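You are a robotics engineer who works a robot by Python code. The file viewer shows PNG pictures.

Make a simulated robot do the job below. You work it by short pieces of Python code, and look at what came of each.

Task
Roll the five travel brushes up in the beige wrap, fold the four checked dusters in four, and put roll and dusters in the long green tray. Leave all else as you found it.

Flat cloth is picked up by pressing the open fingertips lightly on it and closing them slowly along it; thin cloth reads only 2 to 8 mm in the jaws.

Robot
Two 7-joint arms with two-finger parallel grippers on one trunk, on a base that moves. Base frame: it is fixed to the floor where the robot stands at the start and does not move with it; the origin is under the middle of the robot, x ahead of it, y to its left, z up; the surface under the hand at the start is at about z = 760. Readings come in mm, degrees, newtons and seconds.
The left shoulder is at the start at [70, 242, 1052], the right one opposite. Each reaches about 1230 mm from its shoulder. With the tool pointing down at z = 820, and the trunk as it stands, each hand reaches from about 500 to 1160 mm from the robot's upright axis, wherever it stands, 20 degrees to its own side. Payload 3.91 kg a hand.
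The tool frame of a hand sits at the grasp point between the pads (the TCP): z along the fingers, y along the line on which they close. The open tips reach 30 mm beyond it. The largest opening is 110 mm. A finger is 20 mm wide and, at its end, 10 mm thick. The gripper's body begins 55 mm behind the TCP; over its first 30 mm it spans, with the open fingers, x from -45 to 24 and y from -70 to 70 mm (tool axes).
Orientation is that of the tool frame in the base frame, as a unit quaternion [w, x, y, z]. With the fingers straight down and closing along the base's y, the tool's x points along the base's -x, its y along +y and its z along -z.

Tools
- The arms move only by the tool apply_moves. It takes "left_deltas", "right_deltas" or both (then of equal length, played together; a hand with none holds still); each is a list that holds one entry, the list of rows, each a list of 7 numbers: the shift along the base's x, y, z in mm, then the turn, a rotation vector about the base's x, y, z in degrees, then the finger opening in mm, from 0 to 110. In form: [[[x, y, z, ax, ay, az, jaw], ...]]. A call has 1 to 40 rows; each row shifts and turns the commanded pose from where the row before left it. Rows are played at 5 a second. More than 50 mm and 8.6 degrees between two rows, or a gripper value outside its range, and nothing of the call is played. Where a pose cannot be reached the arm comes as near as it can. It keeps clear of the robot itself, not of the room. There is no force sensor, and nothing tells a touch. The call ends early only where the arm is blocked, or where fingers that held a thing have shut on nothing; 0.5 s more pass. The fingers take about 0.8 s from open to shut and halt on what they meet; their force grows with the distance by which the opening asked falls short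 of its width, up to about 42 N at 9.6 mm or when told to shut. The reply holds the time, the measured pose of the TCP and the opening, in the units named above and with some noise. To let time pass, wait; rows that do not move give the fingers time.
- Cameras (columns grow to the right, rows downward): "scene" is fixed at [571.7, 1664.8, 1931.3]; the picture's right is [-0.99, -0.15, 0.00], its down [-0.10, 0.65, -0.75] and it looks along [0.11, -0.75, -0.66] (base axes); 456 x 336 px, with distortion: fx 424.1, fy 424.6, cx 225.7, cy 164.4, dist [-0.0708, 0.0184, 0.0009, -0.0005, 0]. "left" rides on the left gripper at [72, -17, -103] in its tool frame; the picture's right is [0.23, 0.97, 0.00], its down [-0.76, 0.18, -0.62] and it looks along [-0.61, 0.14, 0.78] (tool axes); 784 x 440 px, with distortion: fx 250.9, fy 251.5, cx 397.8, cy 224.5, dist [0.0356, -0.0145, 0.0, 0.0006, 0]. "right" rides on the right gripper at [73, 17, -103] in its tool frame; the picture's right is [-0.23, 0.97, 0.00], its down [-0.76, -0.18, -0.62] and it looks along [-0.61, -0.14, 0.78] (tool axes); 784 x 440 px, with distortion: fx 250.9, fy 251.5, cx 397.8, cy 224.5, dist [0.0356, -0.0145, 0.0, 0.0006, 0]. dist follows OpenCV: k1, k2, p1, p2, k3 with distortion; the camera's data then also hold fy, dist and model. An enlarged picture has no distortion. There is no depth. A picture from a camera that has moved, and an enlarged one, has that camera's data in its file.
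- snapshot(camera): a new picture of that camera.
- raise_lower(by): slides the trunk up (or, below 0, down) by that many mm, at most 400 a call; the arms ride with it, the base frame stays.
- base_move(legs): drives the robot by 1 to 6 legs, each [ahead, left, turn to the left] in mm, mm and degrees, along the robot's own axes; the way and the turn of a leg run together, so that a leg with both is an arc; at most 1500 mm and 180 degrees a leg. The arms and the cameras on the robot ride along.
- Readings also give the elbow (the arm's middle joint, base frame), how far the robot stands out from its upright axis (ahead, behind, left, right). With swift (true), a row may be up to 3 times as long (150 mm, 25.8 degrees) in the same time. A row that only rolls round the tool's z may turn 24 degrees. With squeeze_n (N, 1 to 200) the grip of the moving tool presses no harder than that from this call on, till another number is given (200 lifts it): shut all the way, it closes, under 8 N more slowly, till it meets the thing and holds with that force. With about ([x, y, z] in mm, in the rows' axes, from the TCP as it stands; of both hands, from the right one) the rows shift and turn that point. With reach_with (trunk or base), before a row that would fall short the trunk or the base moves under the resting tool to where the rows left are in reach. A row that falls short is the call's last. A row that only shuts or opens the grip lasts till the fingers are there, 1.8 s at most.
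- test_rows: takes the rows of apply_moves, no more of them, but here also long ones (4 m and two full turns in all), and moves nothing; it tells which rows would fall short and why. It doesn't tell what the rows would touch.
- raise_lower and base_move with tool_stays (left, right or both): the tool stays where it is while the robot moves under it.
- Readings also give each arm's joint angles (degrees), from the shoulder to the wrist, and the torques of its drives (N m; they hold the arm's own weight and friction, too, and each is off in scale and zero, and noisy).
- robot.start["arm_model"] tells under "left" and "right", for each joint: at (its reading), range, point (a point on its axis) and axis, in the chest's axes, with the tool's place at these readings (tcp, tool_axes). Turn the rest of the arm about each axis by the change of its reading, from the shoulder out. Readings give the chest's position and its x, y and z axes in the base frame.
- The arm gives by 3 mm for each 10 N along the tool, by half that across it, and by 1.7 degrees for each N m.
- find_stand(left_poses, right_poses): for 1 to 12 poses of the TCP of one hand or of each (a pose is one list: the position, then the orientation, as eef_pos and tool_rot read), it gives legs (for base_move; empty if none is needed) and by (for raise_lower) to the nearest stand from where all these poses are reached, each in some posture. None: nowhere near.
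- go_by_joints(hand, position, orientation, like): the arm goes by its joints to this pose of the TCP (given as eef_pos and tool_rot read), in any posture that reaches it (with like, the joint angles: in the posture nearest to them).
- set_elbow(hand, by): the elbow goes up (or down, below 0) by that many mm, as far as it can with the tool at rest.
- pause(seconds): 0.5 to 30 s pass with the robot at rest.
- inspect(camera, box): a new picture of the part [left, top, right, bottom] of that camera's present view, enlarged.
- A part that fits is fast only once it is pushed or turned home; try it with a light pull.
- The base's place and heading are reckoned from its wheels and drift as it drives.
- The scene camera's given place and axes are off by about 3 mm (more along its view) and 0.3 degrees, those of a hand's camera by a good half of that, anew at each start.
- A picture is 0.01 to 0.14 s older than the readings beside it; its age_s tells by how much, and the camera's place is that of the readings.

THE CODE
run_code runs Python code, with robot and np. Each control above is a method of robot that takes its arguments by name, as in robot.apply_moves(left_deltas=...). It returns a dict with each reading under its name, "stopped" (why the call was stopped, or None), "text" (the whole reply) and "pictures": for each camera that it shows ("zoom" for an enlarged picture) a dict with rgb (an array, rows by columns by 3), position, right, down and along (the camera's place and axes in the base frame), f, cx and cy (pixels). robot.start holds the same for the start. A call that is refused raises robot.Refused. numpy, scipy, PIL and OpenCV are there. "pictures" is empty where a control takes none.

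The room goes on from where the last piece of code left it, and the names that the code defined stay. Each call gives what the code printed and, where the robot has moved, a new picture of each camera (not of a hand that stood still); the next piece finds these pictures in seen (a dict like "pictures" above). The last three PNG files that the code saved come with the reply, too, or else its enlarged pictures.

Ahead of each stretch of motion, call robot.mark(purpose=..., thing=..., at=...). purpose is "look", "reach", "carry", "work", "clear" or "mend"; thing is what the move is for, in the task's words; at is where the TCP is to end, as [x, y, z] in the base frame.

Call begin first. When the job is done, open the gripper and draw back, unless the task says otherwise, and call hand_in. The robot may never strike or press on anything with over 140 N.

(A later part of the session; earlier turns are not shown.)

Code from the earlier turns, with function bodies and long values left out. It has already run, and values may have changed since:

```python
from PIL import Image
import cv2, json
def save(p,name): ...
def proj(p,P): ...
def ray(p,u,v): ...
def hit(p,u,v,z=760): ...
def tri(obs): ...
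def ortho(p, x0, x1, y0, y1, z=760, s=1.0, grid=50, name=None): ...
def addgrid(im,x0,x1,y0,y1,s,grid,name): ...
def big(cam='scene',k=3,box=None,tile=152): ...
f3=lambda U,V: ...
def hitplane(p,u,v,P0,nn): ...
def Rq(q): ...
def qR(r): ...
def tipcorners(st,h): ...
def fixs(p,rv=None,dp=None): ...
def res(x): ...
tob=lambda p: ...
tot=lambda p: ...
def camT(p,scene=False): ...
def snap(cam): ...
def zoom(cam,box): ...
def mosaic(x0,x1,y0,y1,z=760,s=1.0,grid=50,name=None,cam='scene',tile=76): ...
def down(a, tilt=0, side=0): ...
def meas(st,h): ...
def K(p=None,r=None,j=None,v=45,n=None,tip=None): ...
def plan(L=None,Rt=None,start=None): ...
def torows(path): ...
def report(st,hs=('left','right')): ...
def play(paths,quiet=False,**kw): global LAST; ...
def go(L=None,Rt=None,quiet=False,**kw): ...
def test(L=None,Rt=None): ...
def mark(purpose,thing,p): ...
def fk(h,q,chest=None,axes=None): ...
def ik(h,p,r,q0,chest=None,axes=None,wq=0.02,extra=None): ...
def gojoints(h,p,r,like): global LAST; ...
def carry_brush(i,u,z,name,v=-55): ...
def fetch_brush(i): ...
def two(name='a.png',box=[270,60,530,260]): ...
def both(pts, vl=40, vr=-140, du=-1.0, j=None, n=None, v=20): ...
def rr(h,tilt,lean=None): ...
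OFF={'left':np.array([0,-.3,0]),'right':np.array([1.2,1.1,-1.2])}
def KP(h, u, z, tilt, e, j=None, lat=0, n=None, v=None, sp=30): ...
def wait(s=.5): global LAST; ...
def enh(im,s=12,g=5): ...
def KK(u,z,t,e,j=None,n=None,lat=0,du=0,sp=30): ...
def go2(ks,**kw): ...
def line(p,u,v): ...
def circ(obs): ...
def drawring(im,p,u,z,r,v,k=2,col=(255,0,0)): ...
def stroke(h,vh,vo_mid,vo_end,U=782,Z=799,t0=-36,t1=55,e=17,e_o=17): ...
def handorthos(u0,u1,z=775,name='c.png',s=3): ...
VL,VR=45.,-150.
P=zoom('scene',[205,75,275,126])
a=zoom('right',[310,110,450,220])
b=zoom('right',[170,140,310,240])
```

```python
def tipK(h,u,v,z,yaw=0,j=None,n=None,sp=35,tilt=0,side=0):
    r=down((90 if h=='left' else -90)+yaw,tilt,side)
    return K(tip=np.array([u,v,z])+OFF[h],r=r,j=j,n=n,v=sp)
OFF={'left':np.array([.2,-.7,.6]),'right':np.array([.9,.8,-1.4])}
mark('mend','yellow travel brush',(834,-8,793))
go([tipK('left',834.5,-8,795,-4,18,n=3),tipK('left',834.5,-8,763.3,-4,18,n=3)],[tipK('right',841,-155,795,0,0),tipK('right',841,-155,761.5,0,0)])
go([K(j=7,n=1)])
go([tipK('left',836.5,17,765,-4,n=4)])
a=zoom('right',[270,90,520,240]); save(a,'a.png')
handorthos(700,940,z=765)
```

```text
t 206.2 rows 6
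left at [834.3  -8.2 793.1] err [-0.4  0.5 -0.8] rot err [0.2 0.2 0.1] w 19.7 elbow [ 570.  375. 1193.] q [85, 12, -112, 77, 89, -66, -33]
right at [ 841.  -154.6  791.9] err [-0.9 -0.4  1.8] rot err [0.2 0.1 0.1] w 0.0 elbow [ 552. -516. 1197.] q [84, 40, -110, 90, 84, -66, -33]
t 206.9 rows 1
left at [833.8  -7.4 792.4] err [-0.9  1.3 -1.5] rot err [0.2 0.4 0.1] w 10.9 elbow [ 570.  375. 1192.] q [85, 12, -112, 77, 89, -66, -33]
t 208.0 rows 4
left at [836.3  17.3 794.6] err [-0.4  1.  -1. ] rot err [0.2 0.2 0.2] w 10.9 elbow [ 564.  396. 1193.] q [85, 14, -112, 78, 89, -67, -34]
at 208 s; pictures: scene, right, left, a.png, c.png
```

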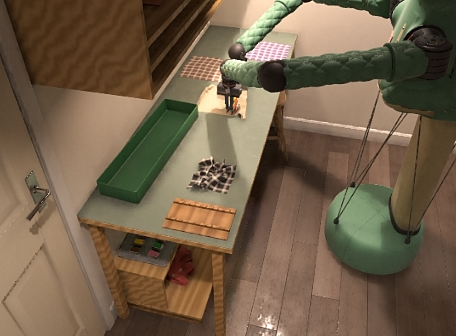

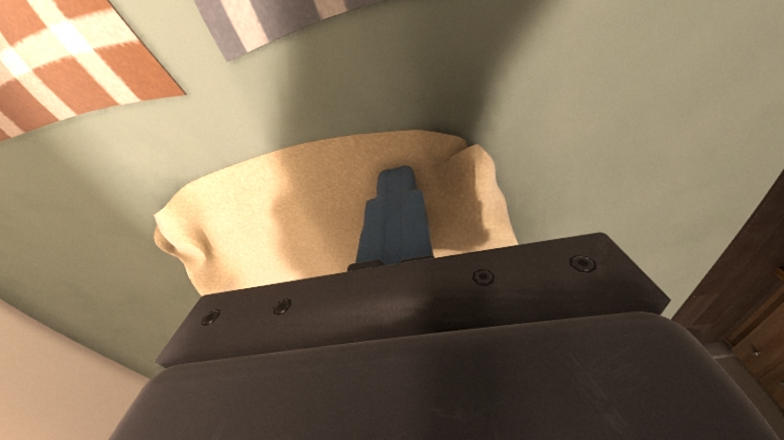

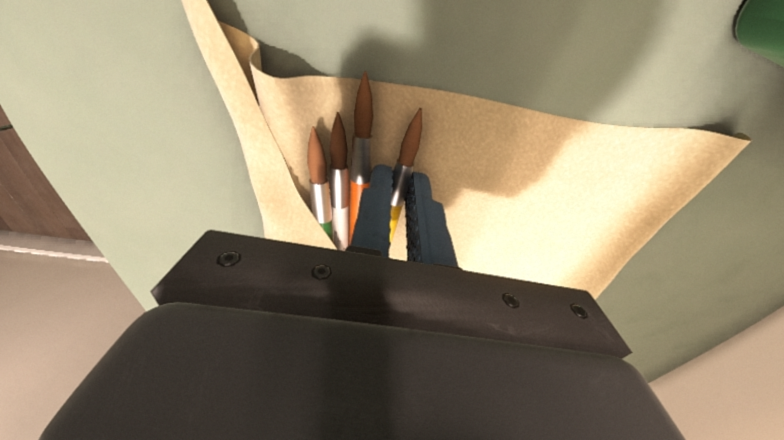

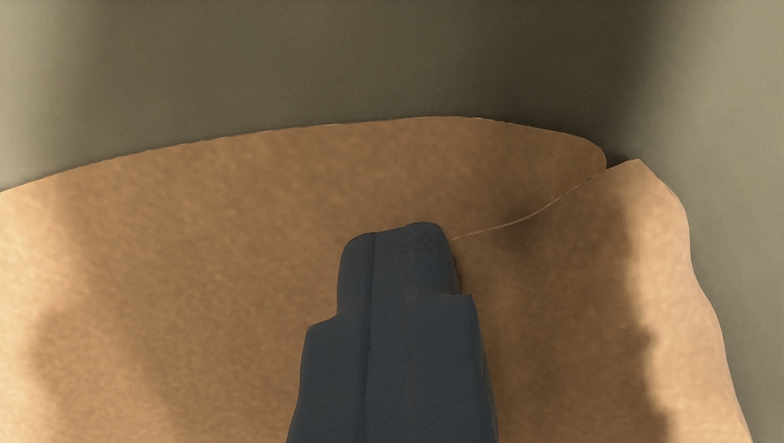

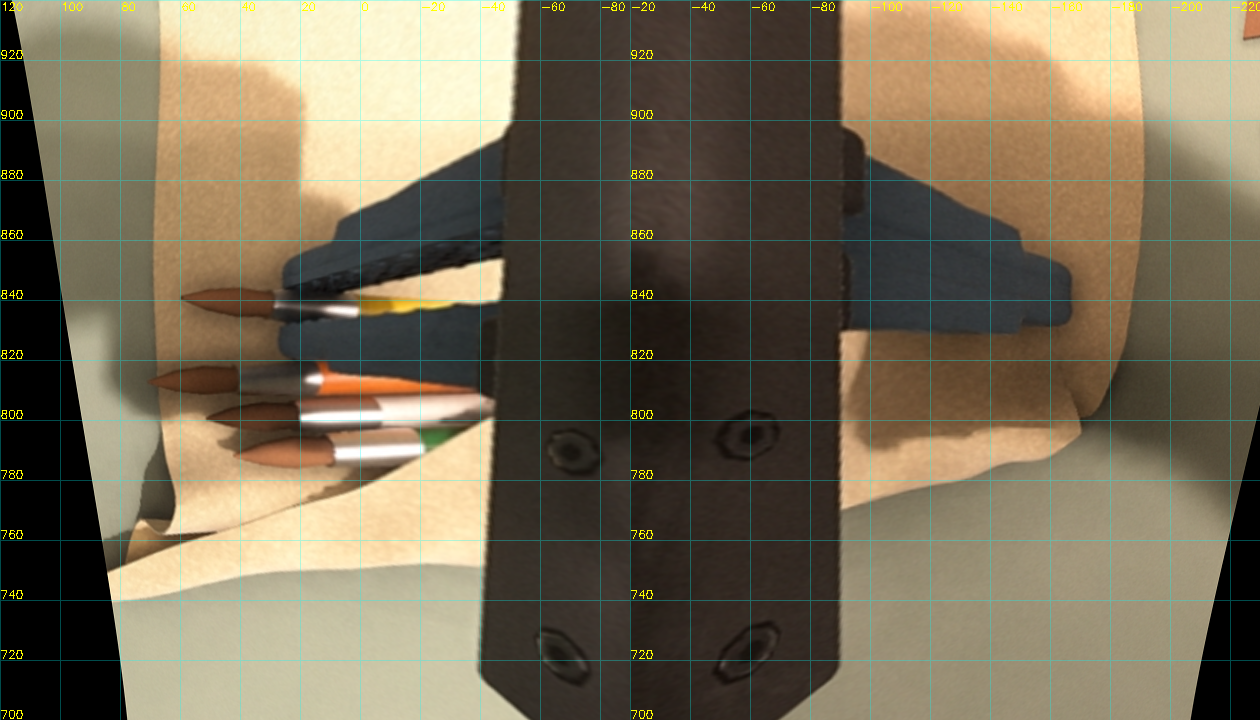

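```python
mark('mend','beige wrap',(815,-150,830))
go(None,[tipK('right',832,-157,762.5,n=2),tipK('right',826,-155,780,n=2),tipK('right',815,-150,805,n=2)])
a=zoom('right',[270,90,520,240]); save(a,'a.png')
handorthos(700,940,z=765)
P=zoom('scene',[215,80,265,122]); a=cv2.resize(P['rgb'],None,fx=2,fy=2,interpolation=cv2.INTER_CUBIC); Image.fromarray(a).save('b.png')
```

```text
t 209.9 rows 6
right at [ 815.  -150.6  835.6] err [-0.9 -1.4  2. ] rot err [0.2 0.1 0.1] w 0.0 elbow [ 543. -535. 1221.] q [87, 43, -110, 96, 85, -68, -30]
at 211 s; pictures: scene, right, a.png, c.png, b.png
```

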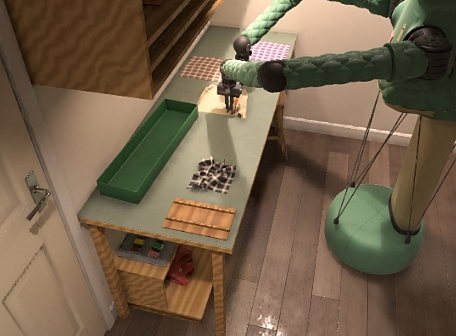

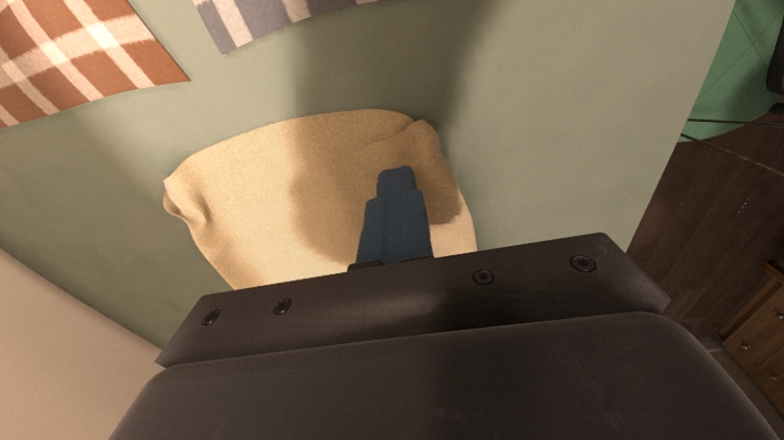

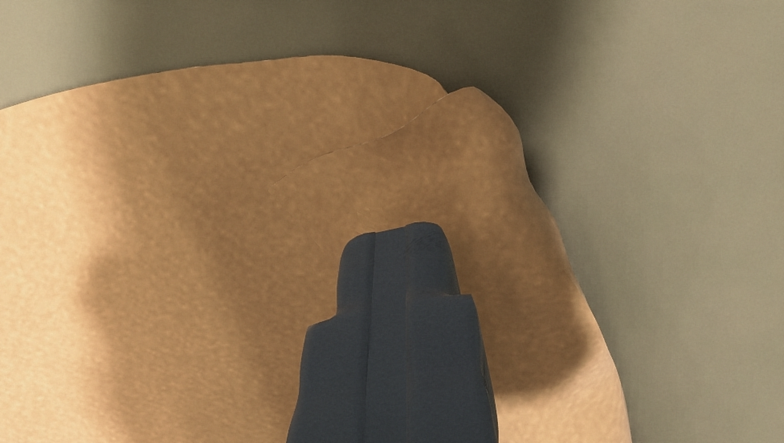

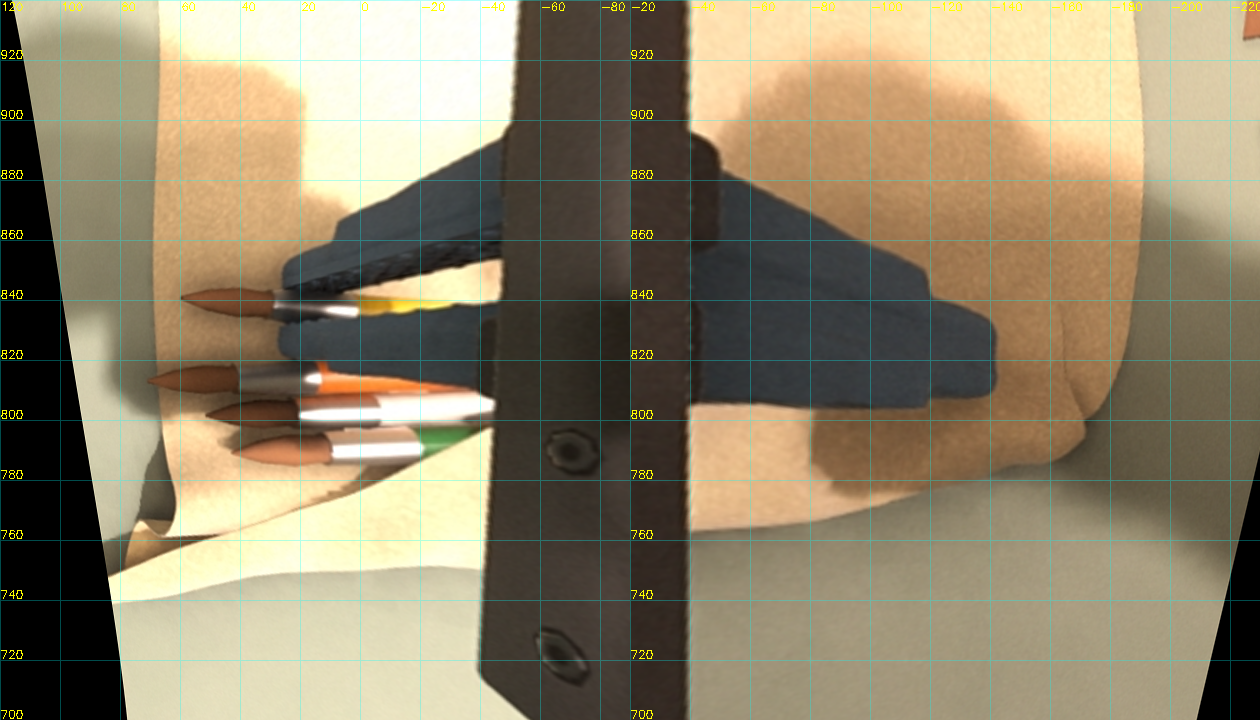

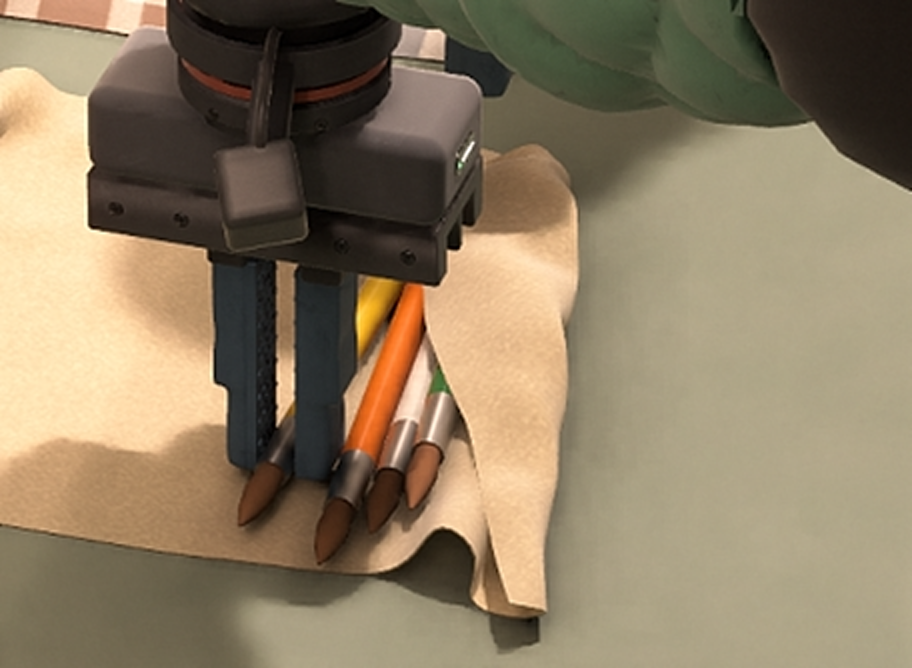

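```python
mark('mend','beige wrap',(735,-6,828))
L=[tipK('left',835,4,766,-4,n=2),tipK('left',837,-2,784,-4,n=2),tipK('left',820,-8,805,-4,n=2),tipK('left',775,-8,815,-4,sp=15),tipK('left',735,-6,800,-4,sp=15)]
Rt=[tipK('right',812,-175,825),tipK('right',800,-205,850),tipK('right',795,-210,855),K(),K()]
go(L,Rt)
a=zoom('right',[270,90,520,270]); save(a,'a.png')
handorthos(660,900,z=765)
P=zoom('scene',[215,80,275,124]); a=cv2.resize(P['rgb'],None,fx=2,fy=2,interpolation=cv2.INTER_CUBIC); Image.fromarray(a).save('b.png')
```

```text
t 213.3 rows 12
left at [734.2  -5.9 829.7] err [-1.   0.8 -0.9] rot err [0.2 0.2 0.1] w 10.9 elbow [ 559.  424. 1226.] q [88, 17, -113, 95, 86, -67, -20]
right at [ 795.  -210.3  885.5] err [-0.9 -1.1  1.9] rot err [0.2 0.1 0.1] w 0.0 elbow [ 502. -589. 1248.] q [91, 50, -110, 102, 86, -71, -32]
at 213 s; pictures: scene, right, left, a.png, c.png, b.png
```

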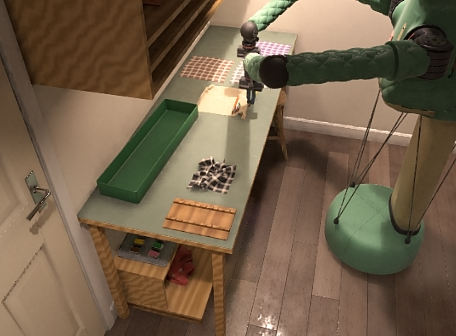

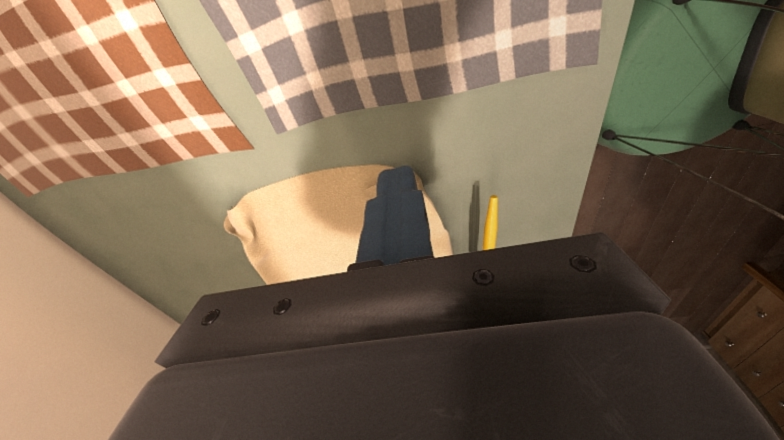

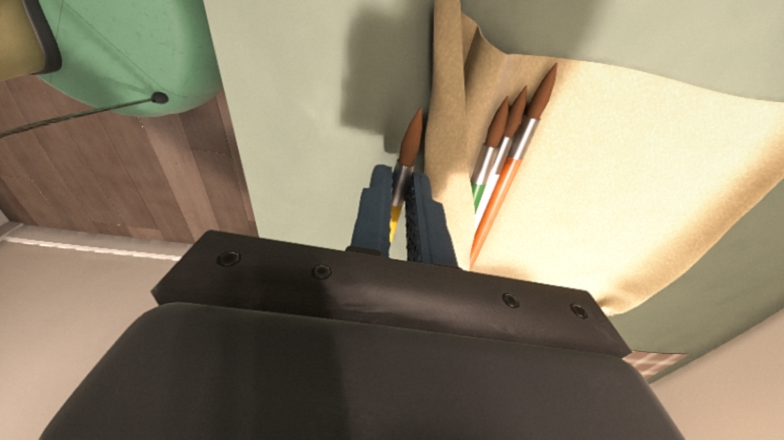

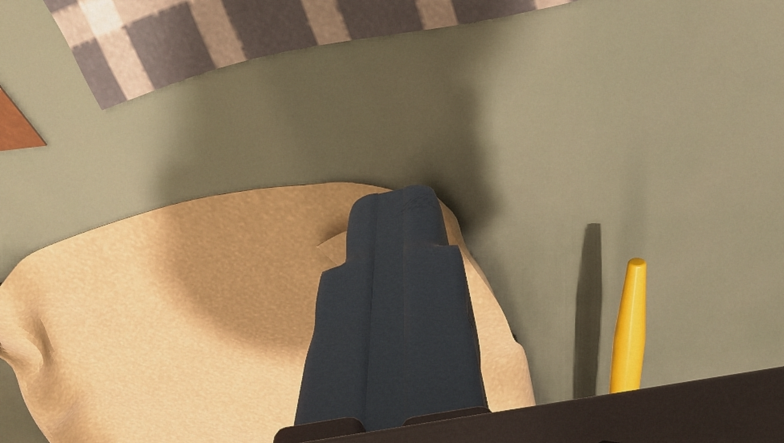

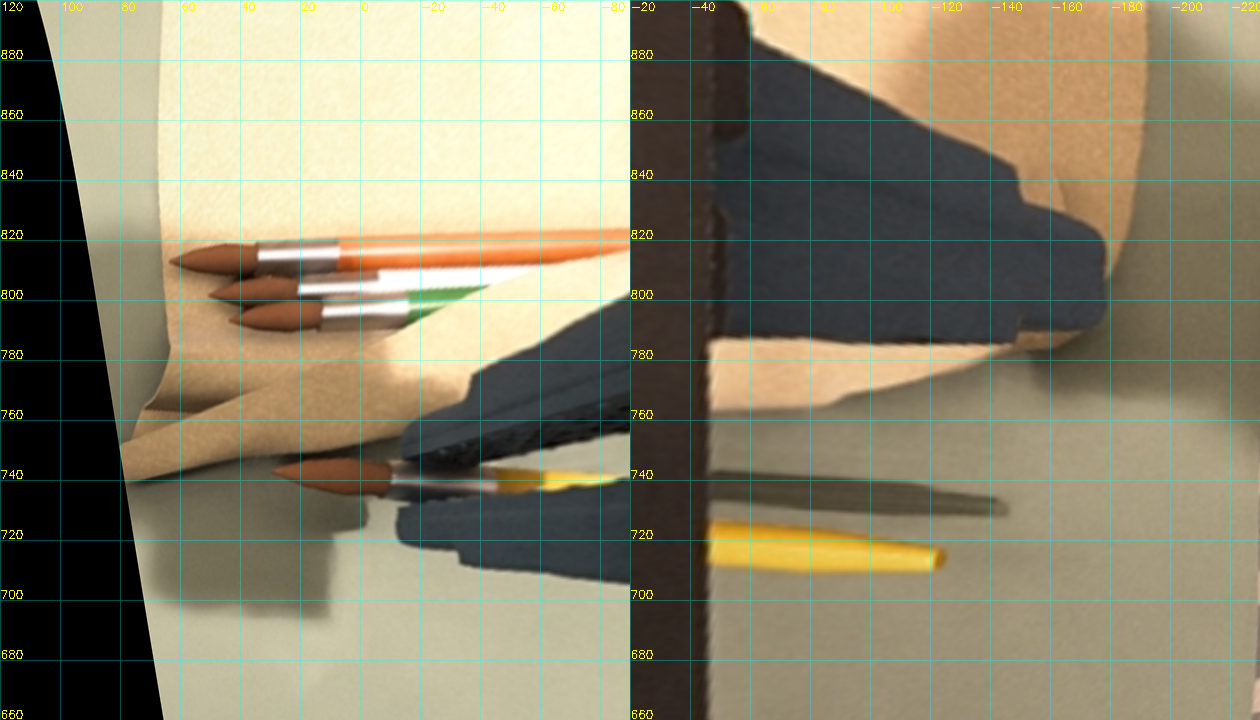

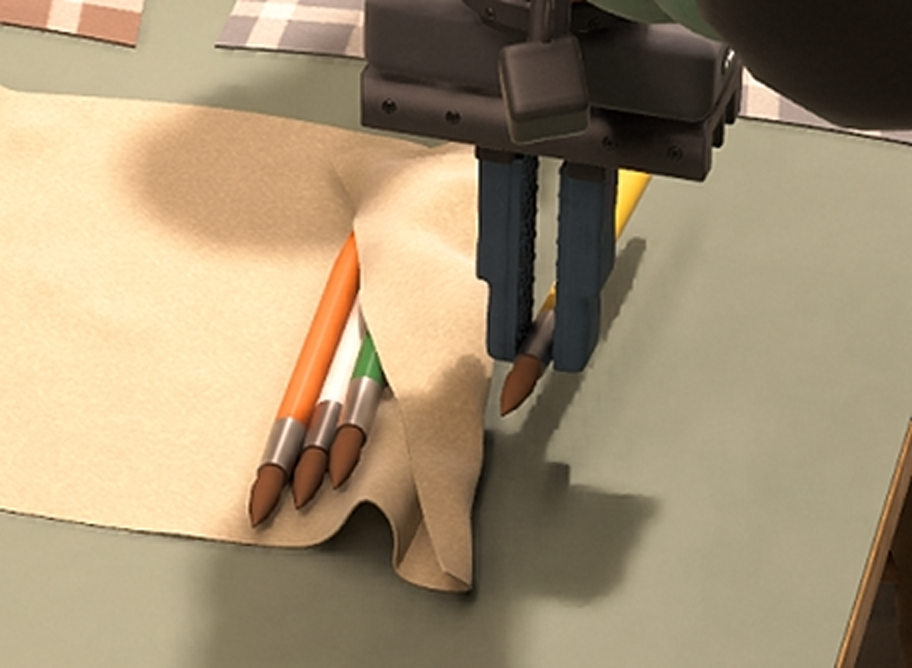

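```python
mark('mend','yellow travel brush',(848,-8,793))
go([tipK('left',745,-6,825,-3),tipK('left',830,-8,825,0),tipK('left',850,-8,785,0),tipK('left',850,-8,763.6,0,n=3)],quiet=True)
go([K(j=19,n=1)],quiet=True)
mark('mend','beige wrap',(735,-110,803))
L=[tipK('left',850,-8,792,n=2),tipK('left',815,-22,792,j=0,n=3),tipK('left',806,-25,778,n=2),tipK('left',775,-45,779,sp=14),tipK('left',752,-80,776,sp=16),tipK('left',738,-110,772,sp=16)]
Rt=[K(),K(),K(),tipK('right',797,-225,850),tipK('right',795,-245,845),tipK('right',795,-255,840)]
test(L,Rt); go(L,Rt)
handorthos(660,900,z=765)
P=zoom('scene',[215,80,275,124]); a=cv2.resize(P['rgb'],None,fx=2,fy=2,interpolation=cv2.INTER_CUBIC); Image.fromarray(a).save('b.png')
```

```text
15 every row is in reach
t 220.0 rows 15
left at [ 737.3 -110.2  802.3] err [-0.9  0.5 -0.3] rot err [-0.   0.3 -0. ] w 0.0 elbow [ 580.  328. 1200.] q [86, 7, -112, 86, 86, -66, -14]
right at [ 795.  -254.7  870.3] err [-0.9 -0.5  1.7] rot err [0.2 0.1 0.1] w 0.0 elbow [ 482. -612. 1244.] q [90, 53, -110, 102, 85, -70, -35]
at 220 s; pictures: scene, right, left, c.png, b.png
```

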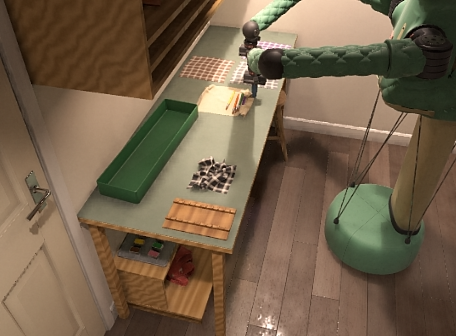

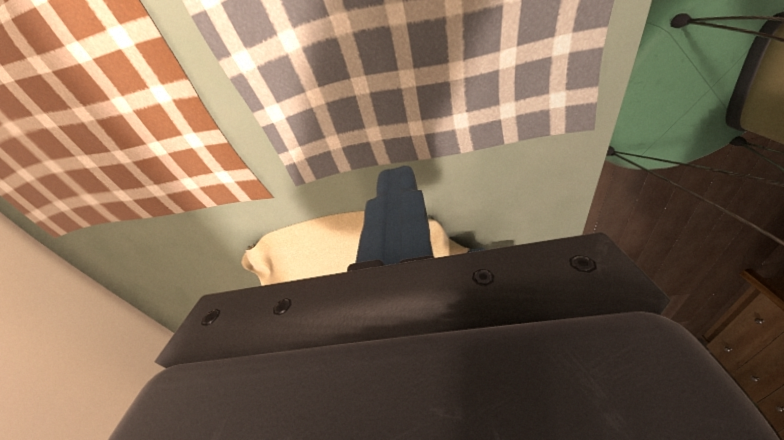

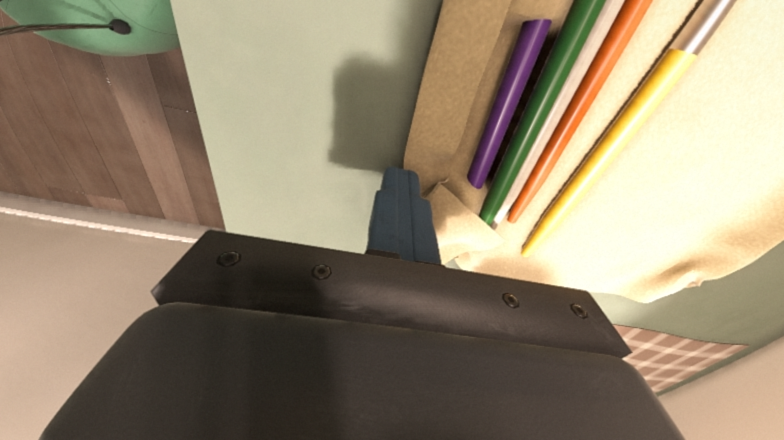

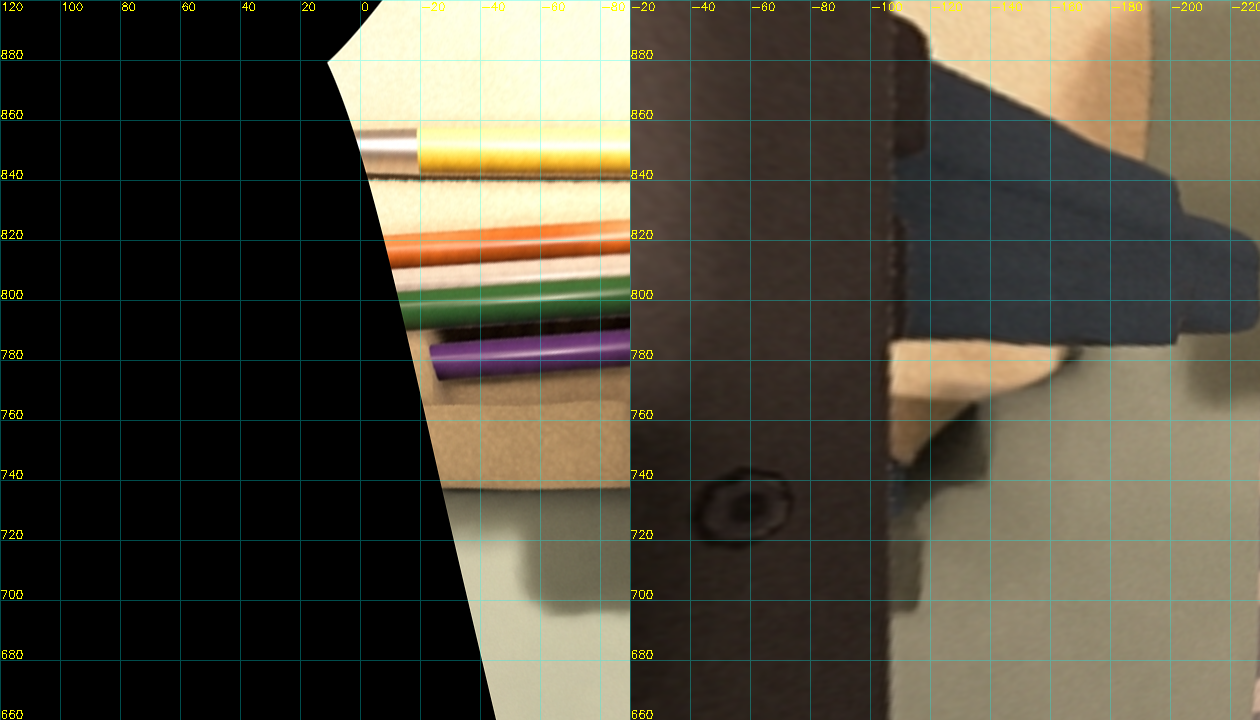

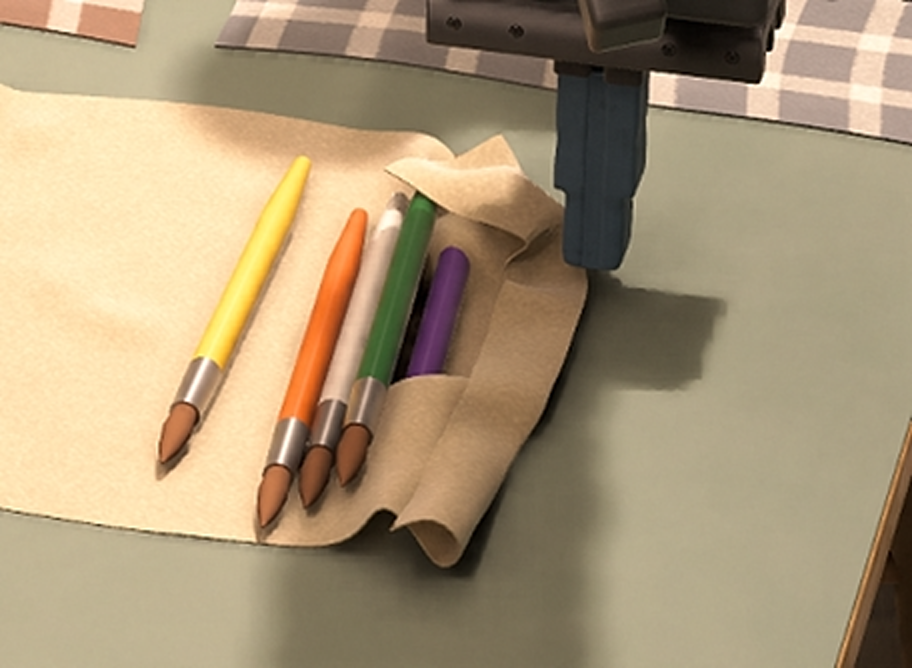

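```python
mark('mend','travel brushes',(832,-55,803))
L=[tipK('left',748,-100,792,n=2),tipK('left',803,-57,790),tipK('left',805,-55,772.2,n=2.5)]
Rt=[tipK('right',800,-240,835,side=-10),tipK('right',810,-205,815,side=-25),tipK('right',815,-195,805,side=-32)]
test(L,Rt); go(L,Rt)
go([tipK('left',832,-55,772.2,sp=9),tipK('left',828,-58,790,n=2),tipK('left',786,-85,797,5,17,n=3)])
a=zoom('right',[270,90,520,270]); save(a,'a.png')
handorthos(700,900,z=767)
P=zoom('scene',[215,80,275,124]); a=cv2.resize(P['rgb'],None,fx=2,fy=2,interpolation=cv2.INTER_CUBIC); Image.fromarray(a).save('b.png')
```

```text
7 every row is in reach
t 221.7 rows 7
left at [804.7 -54.7 802.7] err [-0.5  1.  -0.1] rot err [-0.   0.3 -0. ] w 0.0 elbow [ 575.  354. 1198.] q [85, 10, -112, 80, 89, -67, -24]
right at [ 815.7 -210.8  830.9] err [-0.2 -0.7  1.9] rot err [-0.1  0.  -0.1] w 0.0 elbow [ 458. -627. 1173.] q [77, 56, -99, 95, 108, -50, -57]
t 223.8 rows 8
left at [785.6 -84.9 827.5] err [-0.6  0.8 -0.1] rot err [0.2 0.  0.1] w 16.7 elbow [ 580.  339. 1213.] q [87, 8, -111, 83, 89, -68, -15]
at 224 s; pictures: scene, right, left, a.png, c.png, b.png
```

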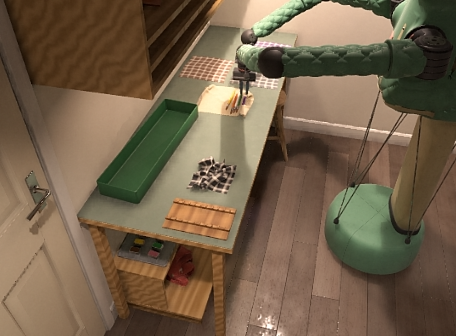

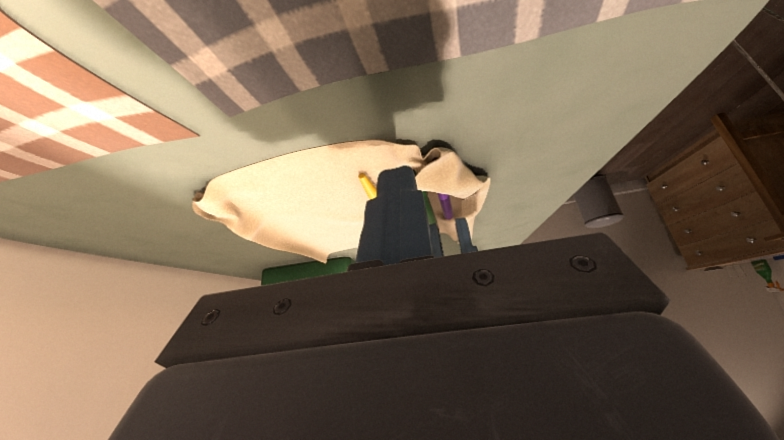

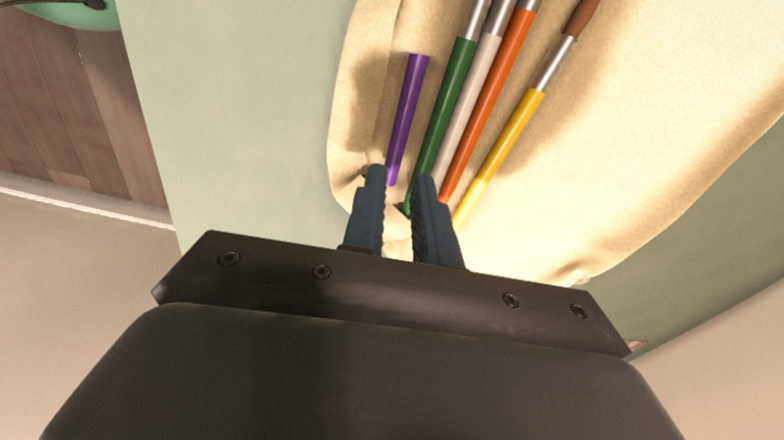

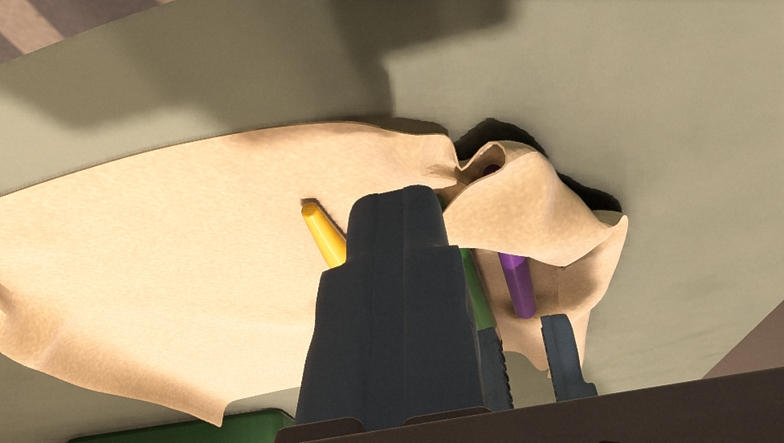

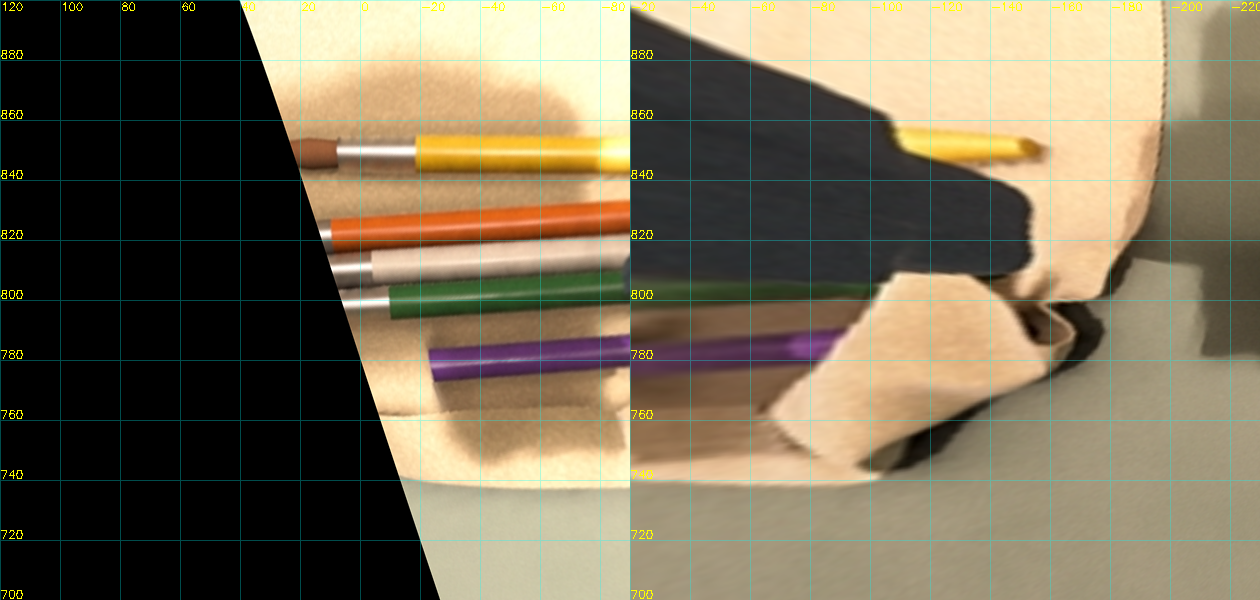

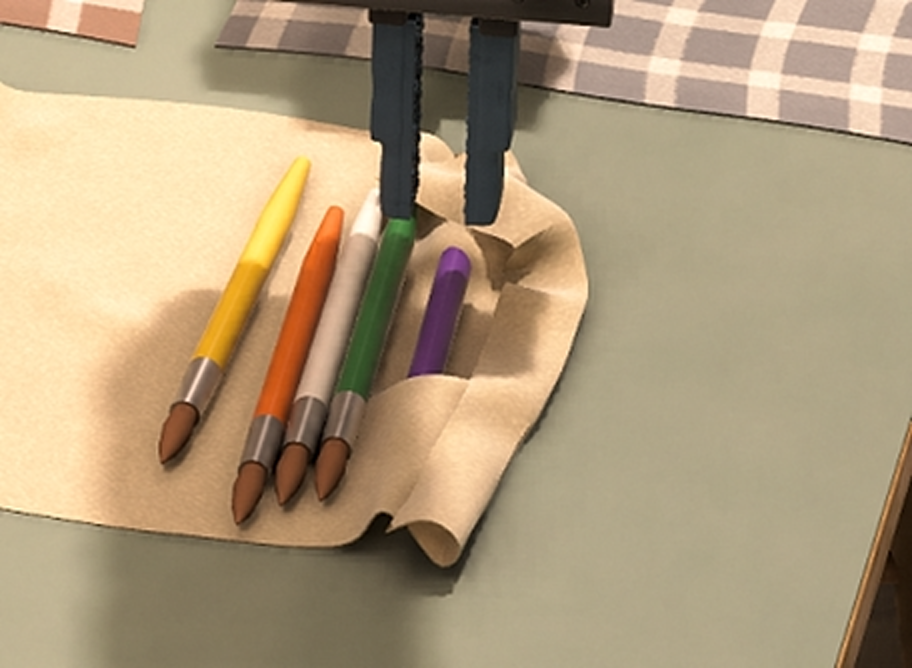

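```python
mark('mend','purple travel brush',(782.5,-84,794))
L=[tipK('left',782,-84,780,4,16,n=2),tipK('left',782,-84,763.5,4,16,n=3)]
Rt=[tipK('right',823,-176,782,side=-32),tipK('right',823,-168,764.8,side=-32)]
test(L,Rt); go(L,Rt)
go([K(j=7,n=1)])
go([tipK('left',778,-20,763.8,4,sp=9)])
a=zoom('right',[270,90,520,270]); save(a,'a.png')
handorthos(700,900,z=767)
P=zoom('scene',[215,80,275,124]); a=cv2.resize(P['rgb'],None,fx=2,fy=2,interpolation=cv2.INTER_CUBIC); Image.fromarray(a).save('b.png')
```

```text
5 every row is in reach
t 225.1 rows 5
left at [781.4 -83.6 793.8] err [-0.8  1.1 -0.3] rot err [0.3 0.2 0.3] w 16.7 elbow [ 578.  335. 1192.] q [85, 8, -112, 81, 88, -67, -16]
right at [ 822.9 -184.2  792.1] err [-1.  -1.1  3.3] rot err [0.  0.2 0.1] w 0.0 elbow [ 478. -603. 1154.] q [75, 52, -100, 92, 108, -47, -58]
t 225.6 rows 1
left at [781.3 -83.3 794.1] err [-0.9  1.4 -0. ] rot err [-0.2  0.1  0.3] w 10.9 elbow [ 578.  337. 1191.] q [85, 8, -112, 81, 88, -66, -16]
t 227.5 rows 8
left at [777.5 -20.2 793.7] err [-0.7  0.5 -0.7] rot err [-0.3  0.1  0.3] w 10.9 elbow [ 567.  392. 1199.] q [86, 14, -113, 86, 86, -65, -17]
at 228 s; pictures: scene, right, left, a.png, c.png, b.png
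```

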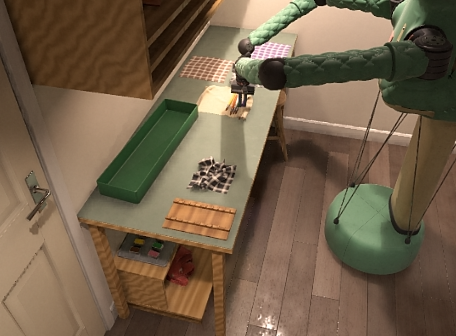

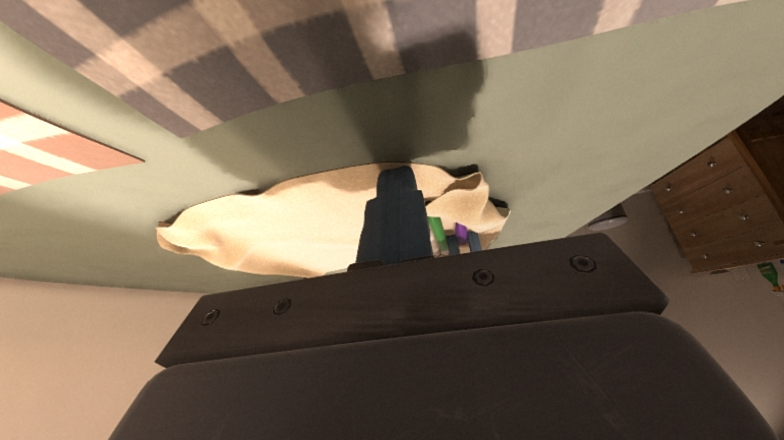

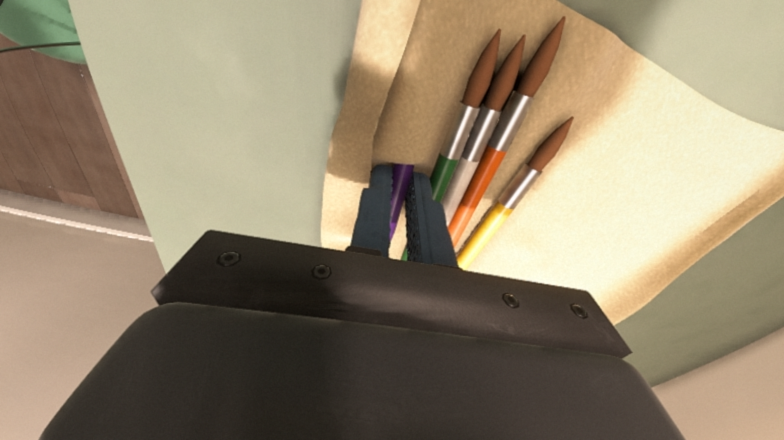

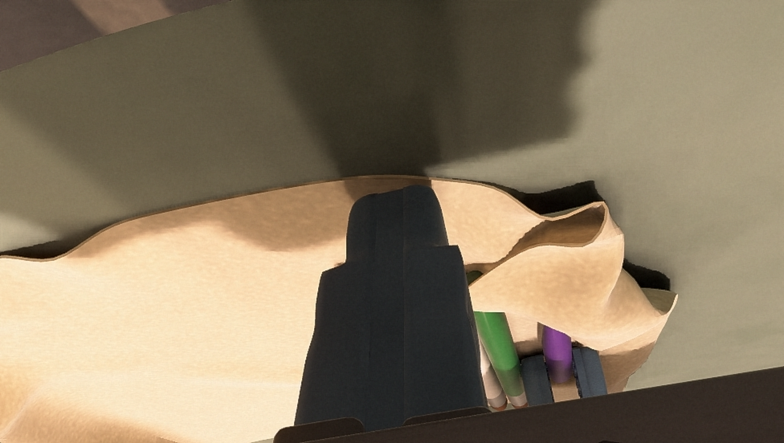

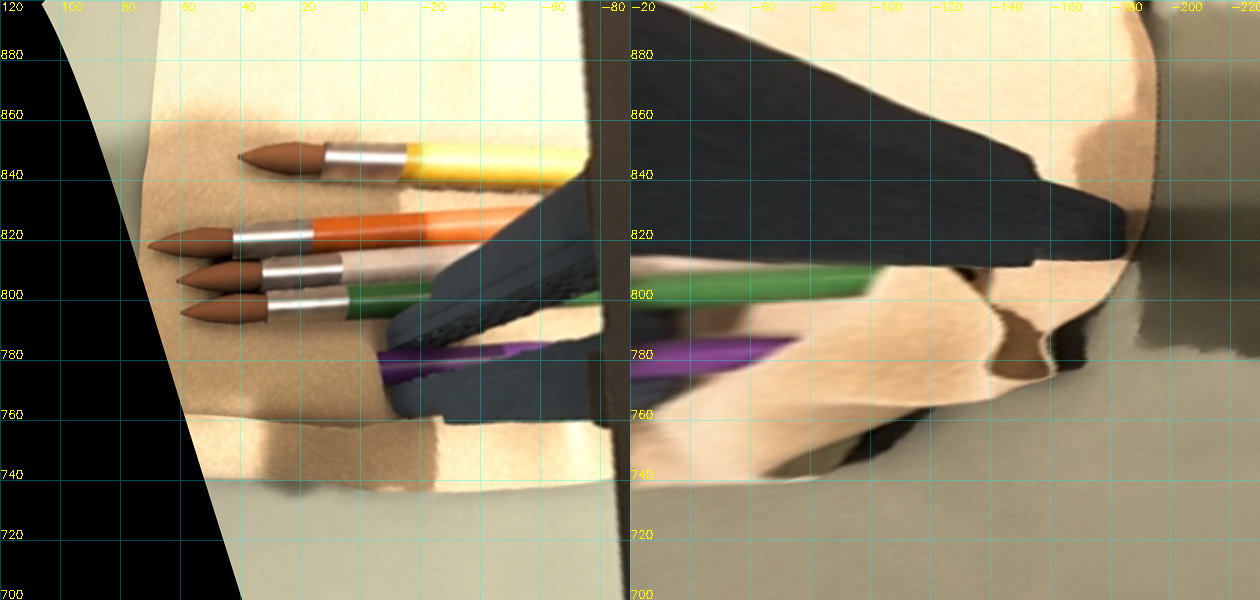

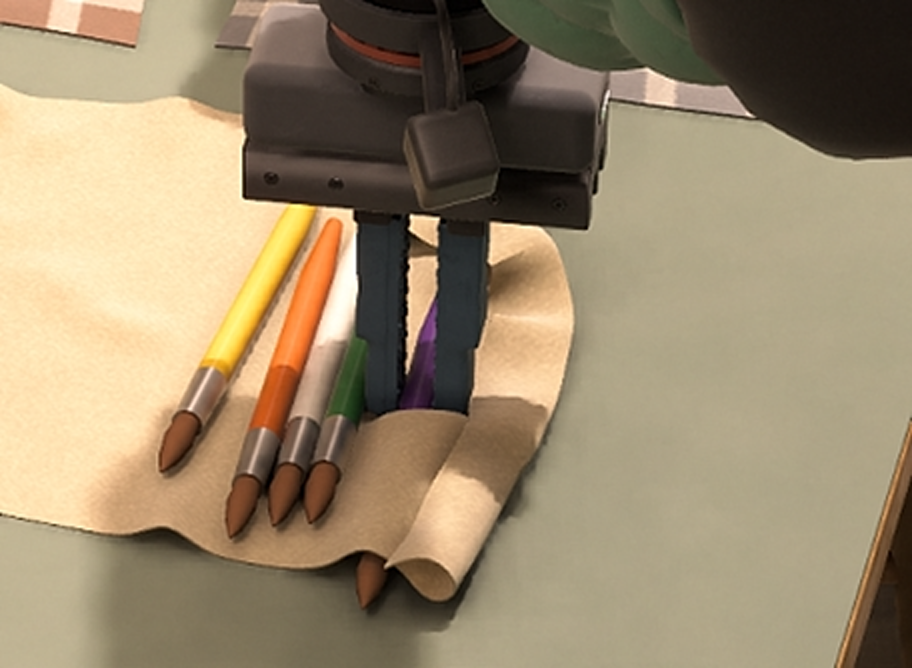

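```python
print(hit(P,368/2,610/2,766),hit(P,372/2,556/2,766))
mark('mend','purple travel brush',(770,95,815))
go([K(j=16,n=1),tipK('left',778,-18,792,4,n=2),tipK('left',773,70,798,4,20),tipK('left',771,95,790,4,20)])
ortho(snap('left'),700,860,-40,170,z=766,s=5,grid=10,name='a.png');
```

```text
[767.65033373 102.94055484 766.        ] [773.12206646  73.87012144 766.        ]
t 229.9 rows 7
left at [770.4  95.  820.5] err [-0.8  0.7 -0.1] rot err [0.1 0.2 0.3] w 20.7 elbow [ 532.  488. 1229.] q [89, 24, -114, 94, 87, -65, -21]
at 230 s; pictures: scene, left, a.png
```

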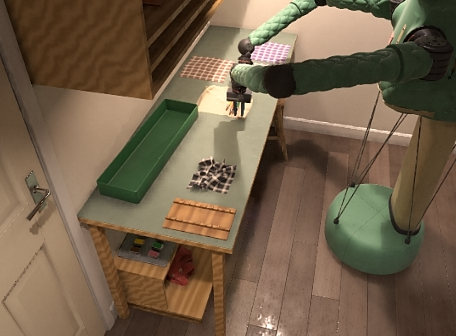

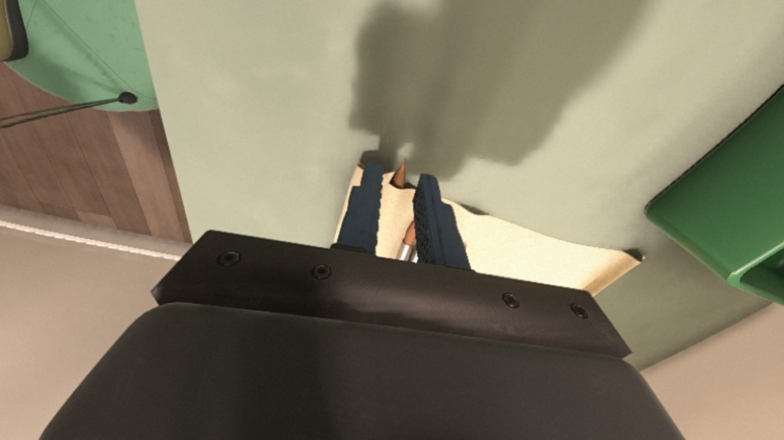

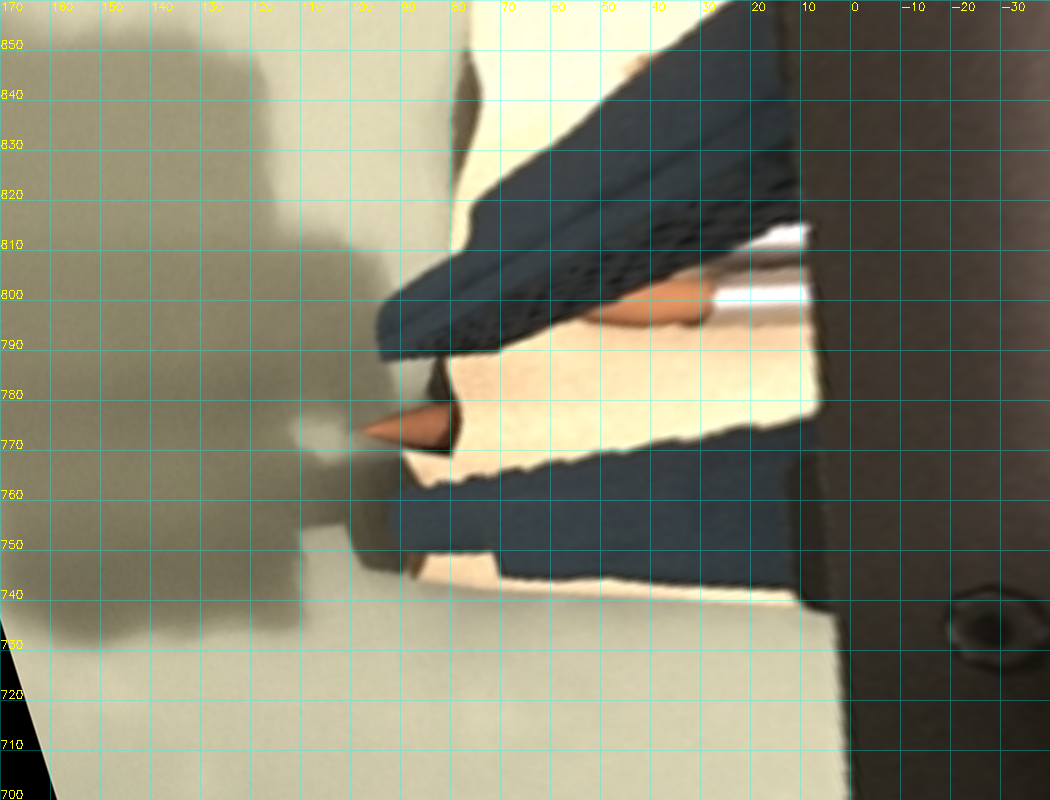

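```python
mark('mend','purple travel brush',(768,200,792))
go([tipK('left',773,105,778,3,18,n=2),tipK('left',773.5,104,761.8,3,18,n=2),tipK('left',774.5,86,761.8,3,18,n=2)],quiet=True)
go([K(j=4,n=1)])
go([tipK('left',771,146,762.2,3,sp=12)])
ortho(snap('left'),700,860,0,220,z=766,s=4,grid=10,name='a.png');
P=zoom('scene',[215,85,275,129]); a=cv2.resize(P['rgb'],None,fx=2,fy=2,interpolation=cv2.INTER_CUBIC); Image.fromarray(a).save('b.png')
```

```text
t 233.0 rows 1
left at [774.   85.7 791.3] err [-0.7  0.4 -1.1] rot err [ 0.2 -0.1 -0. ] w 9.2 elbow [ 538.  474. 1212.] q [87, 23, -115, 91, 86, -64, -22]
t 234.8 rows 6
left at [770.7 145.8 791.6] err [-0.5  0.5 -1.2] rot err [ 0.2 -0.1 -0. ] w 9.2 elbow [ 514.  519. 1216.] q [87, 28, -116, 93, 85, -63, -25]
at 235 s; pictures: scene, left, a.png, b.png
```

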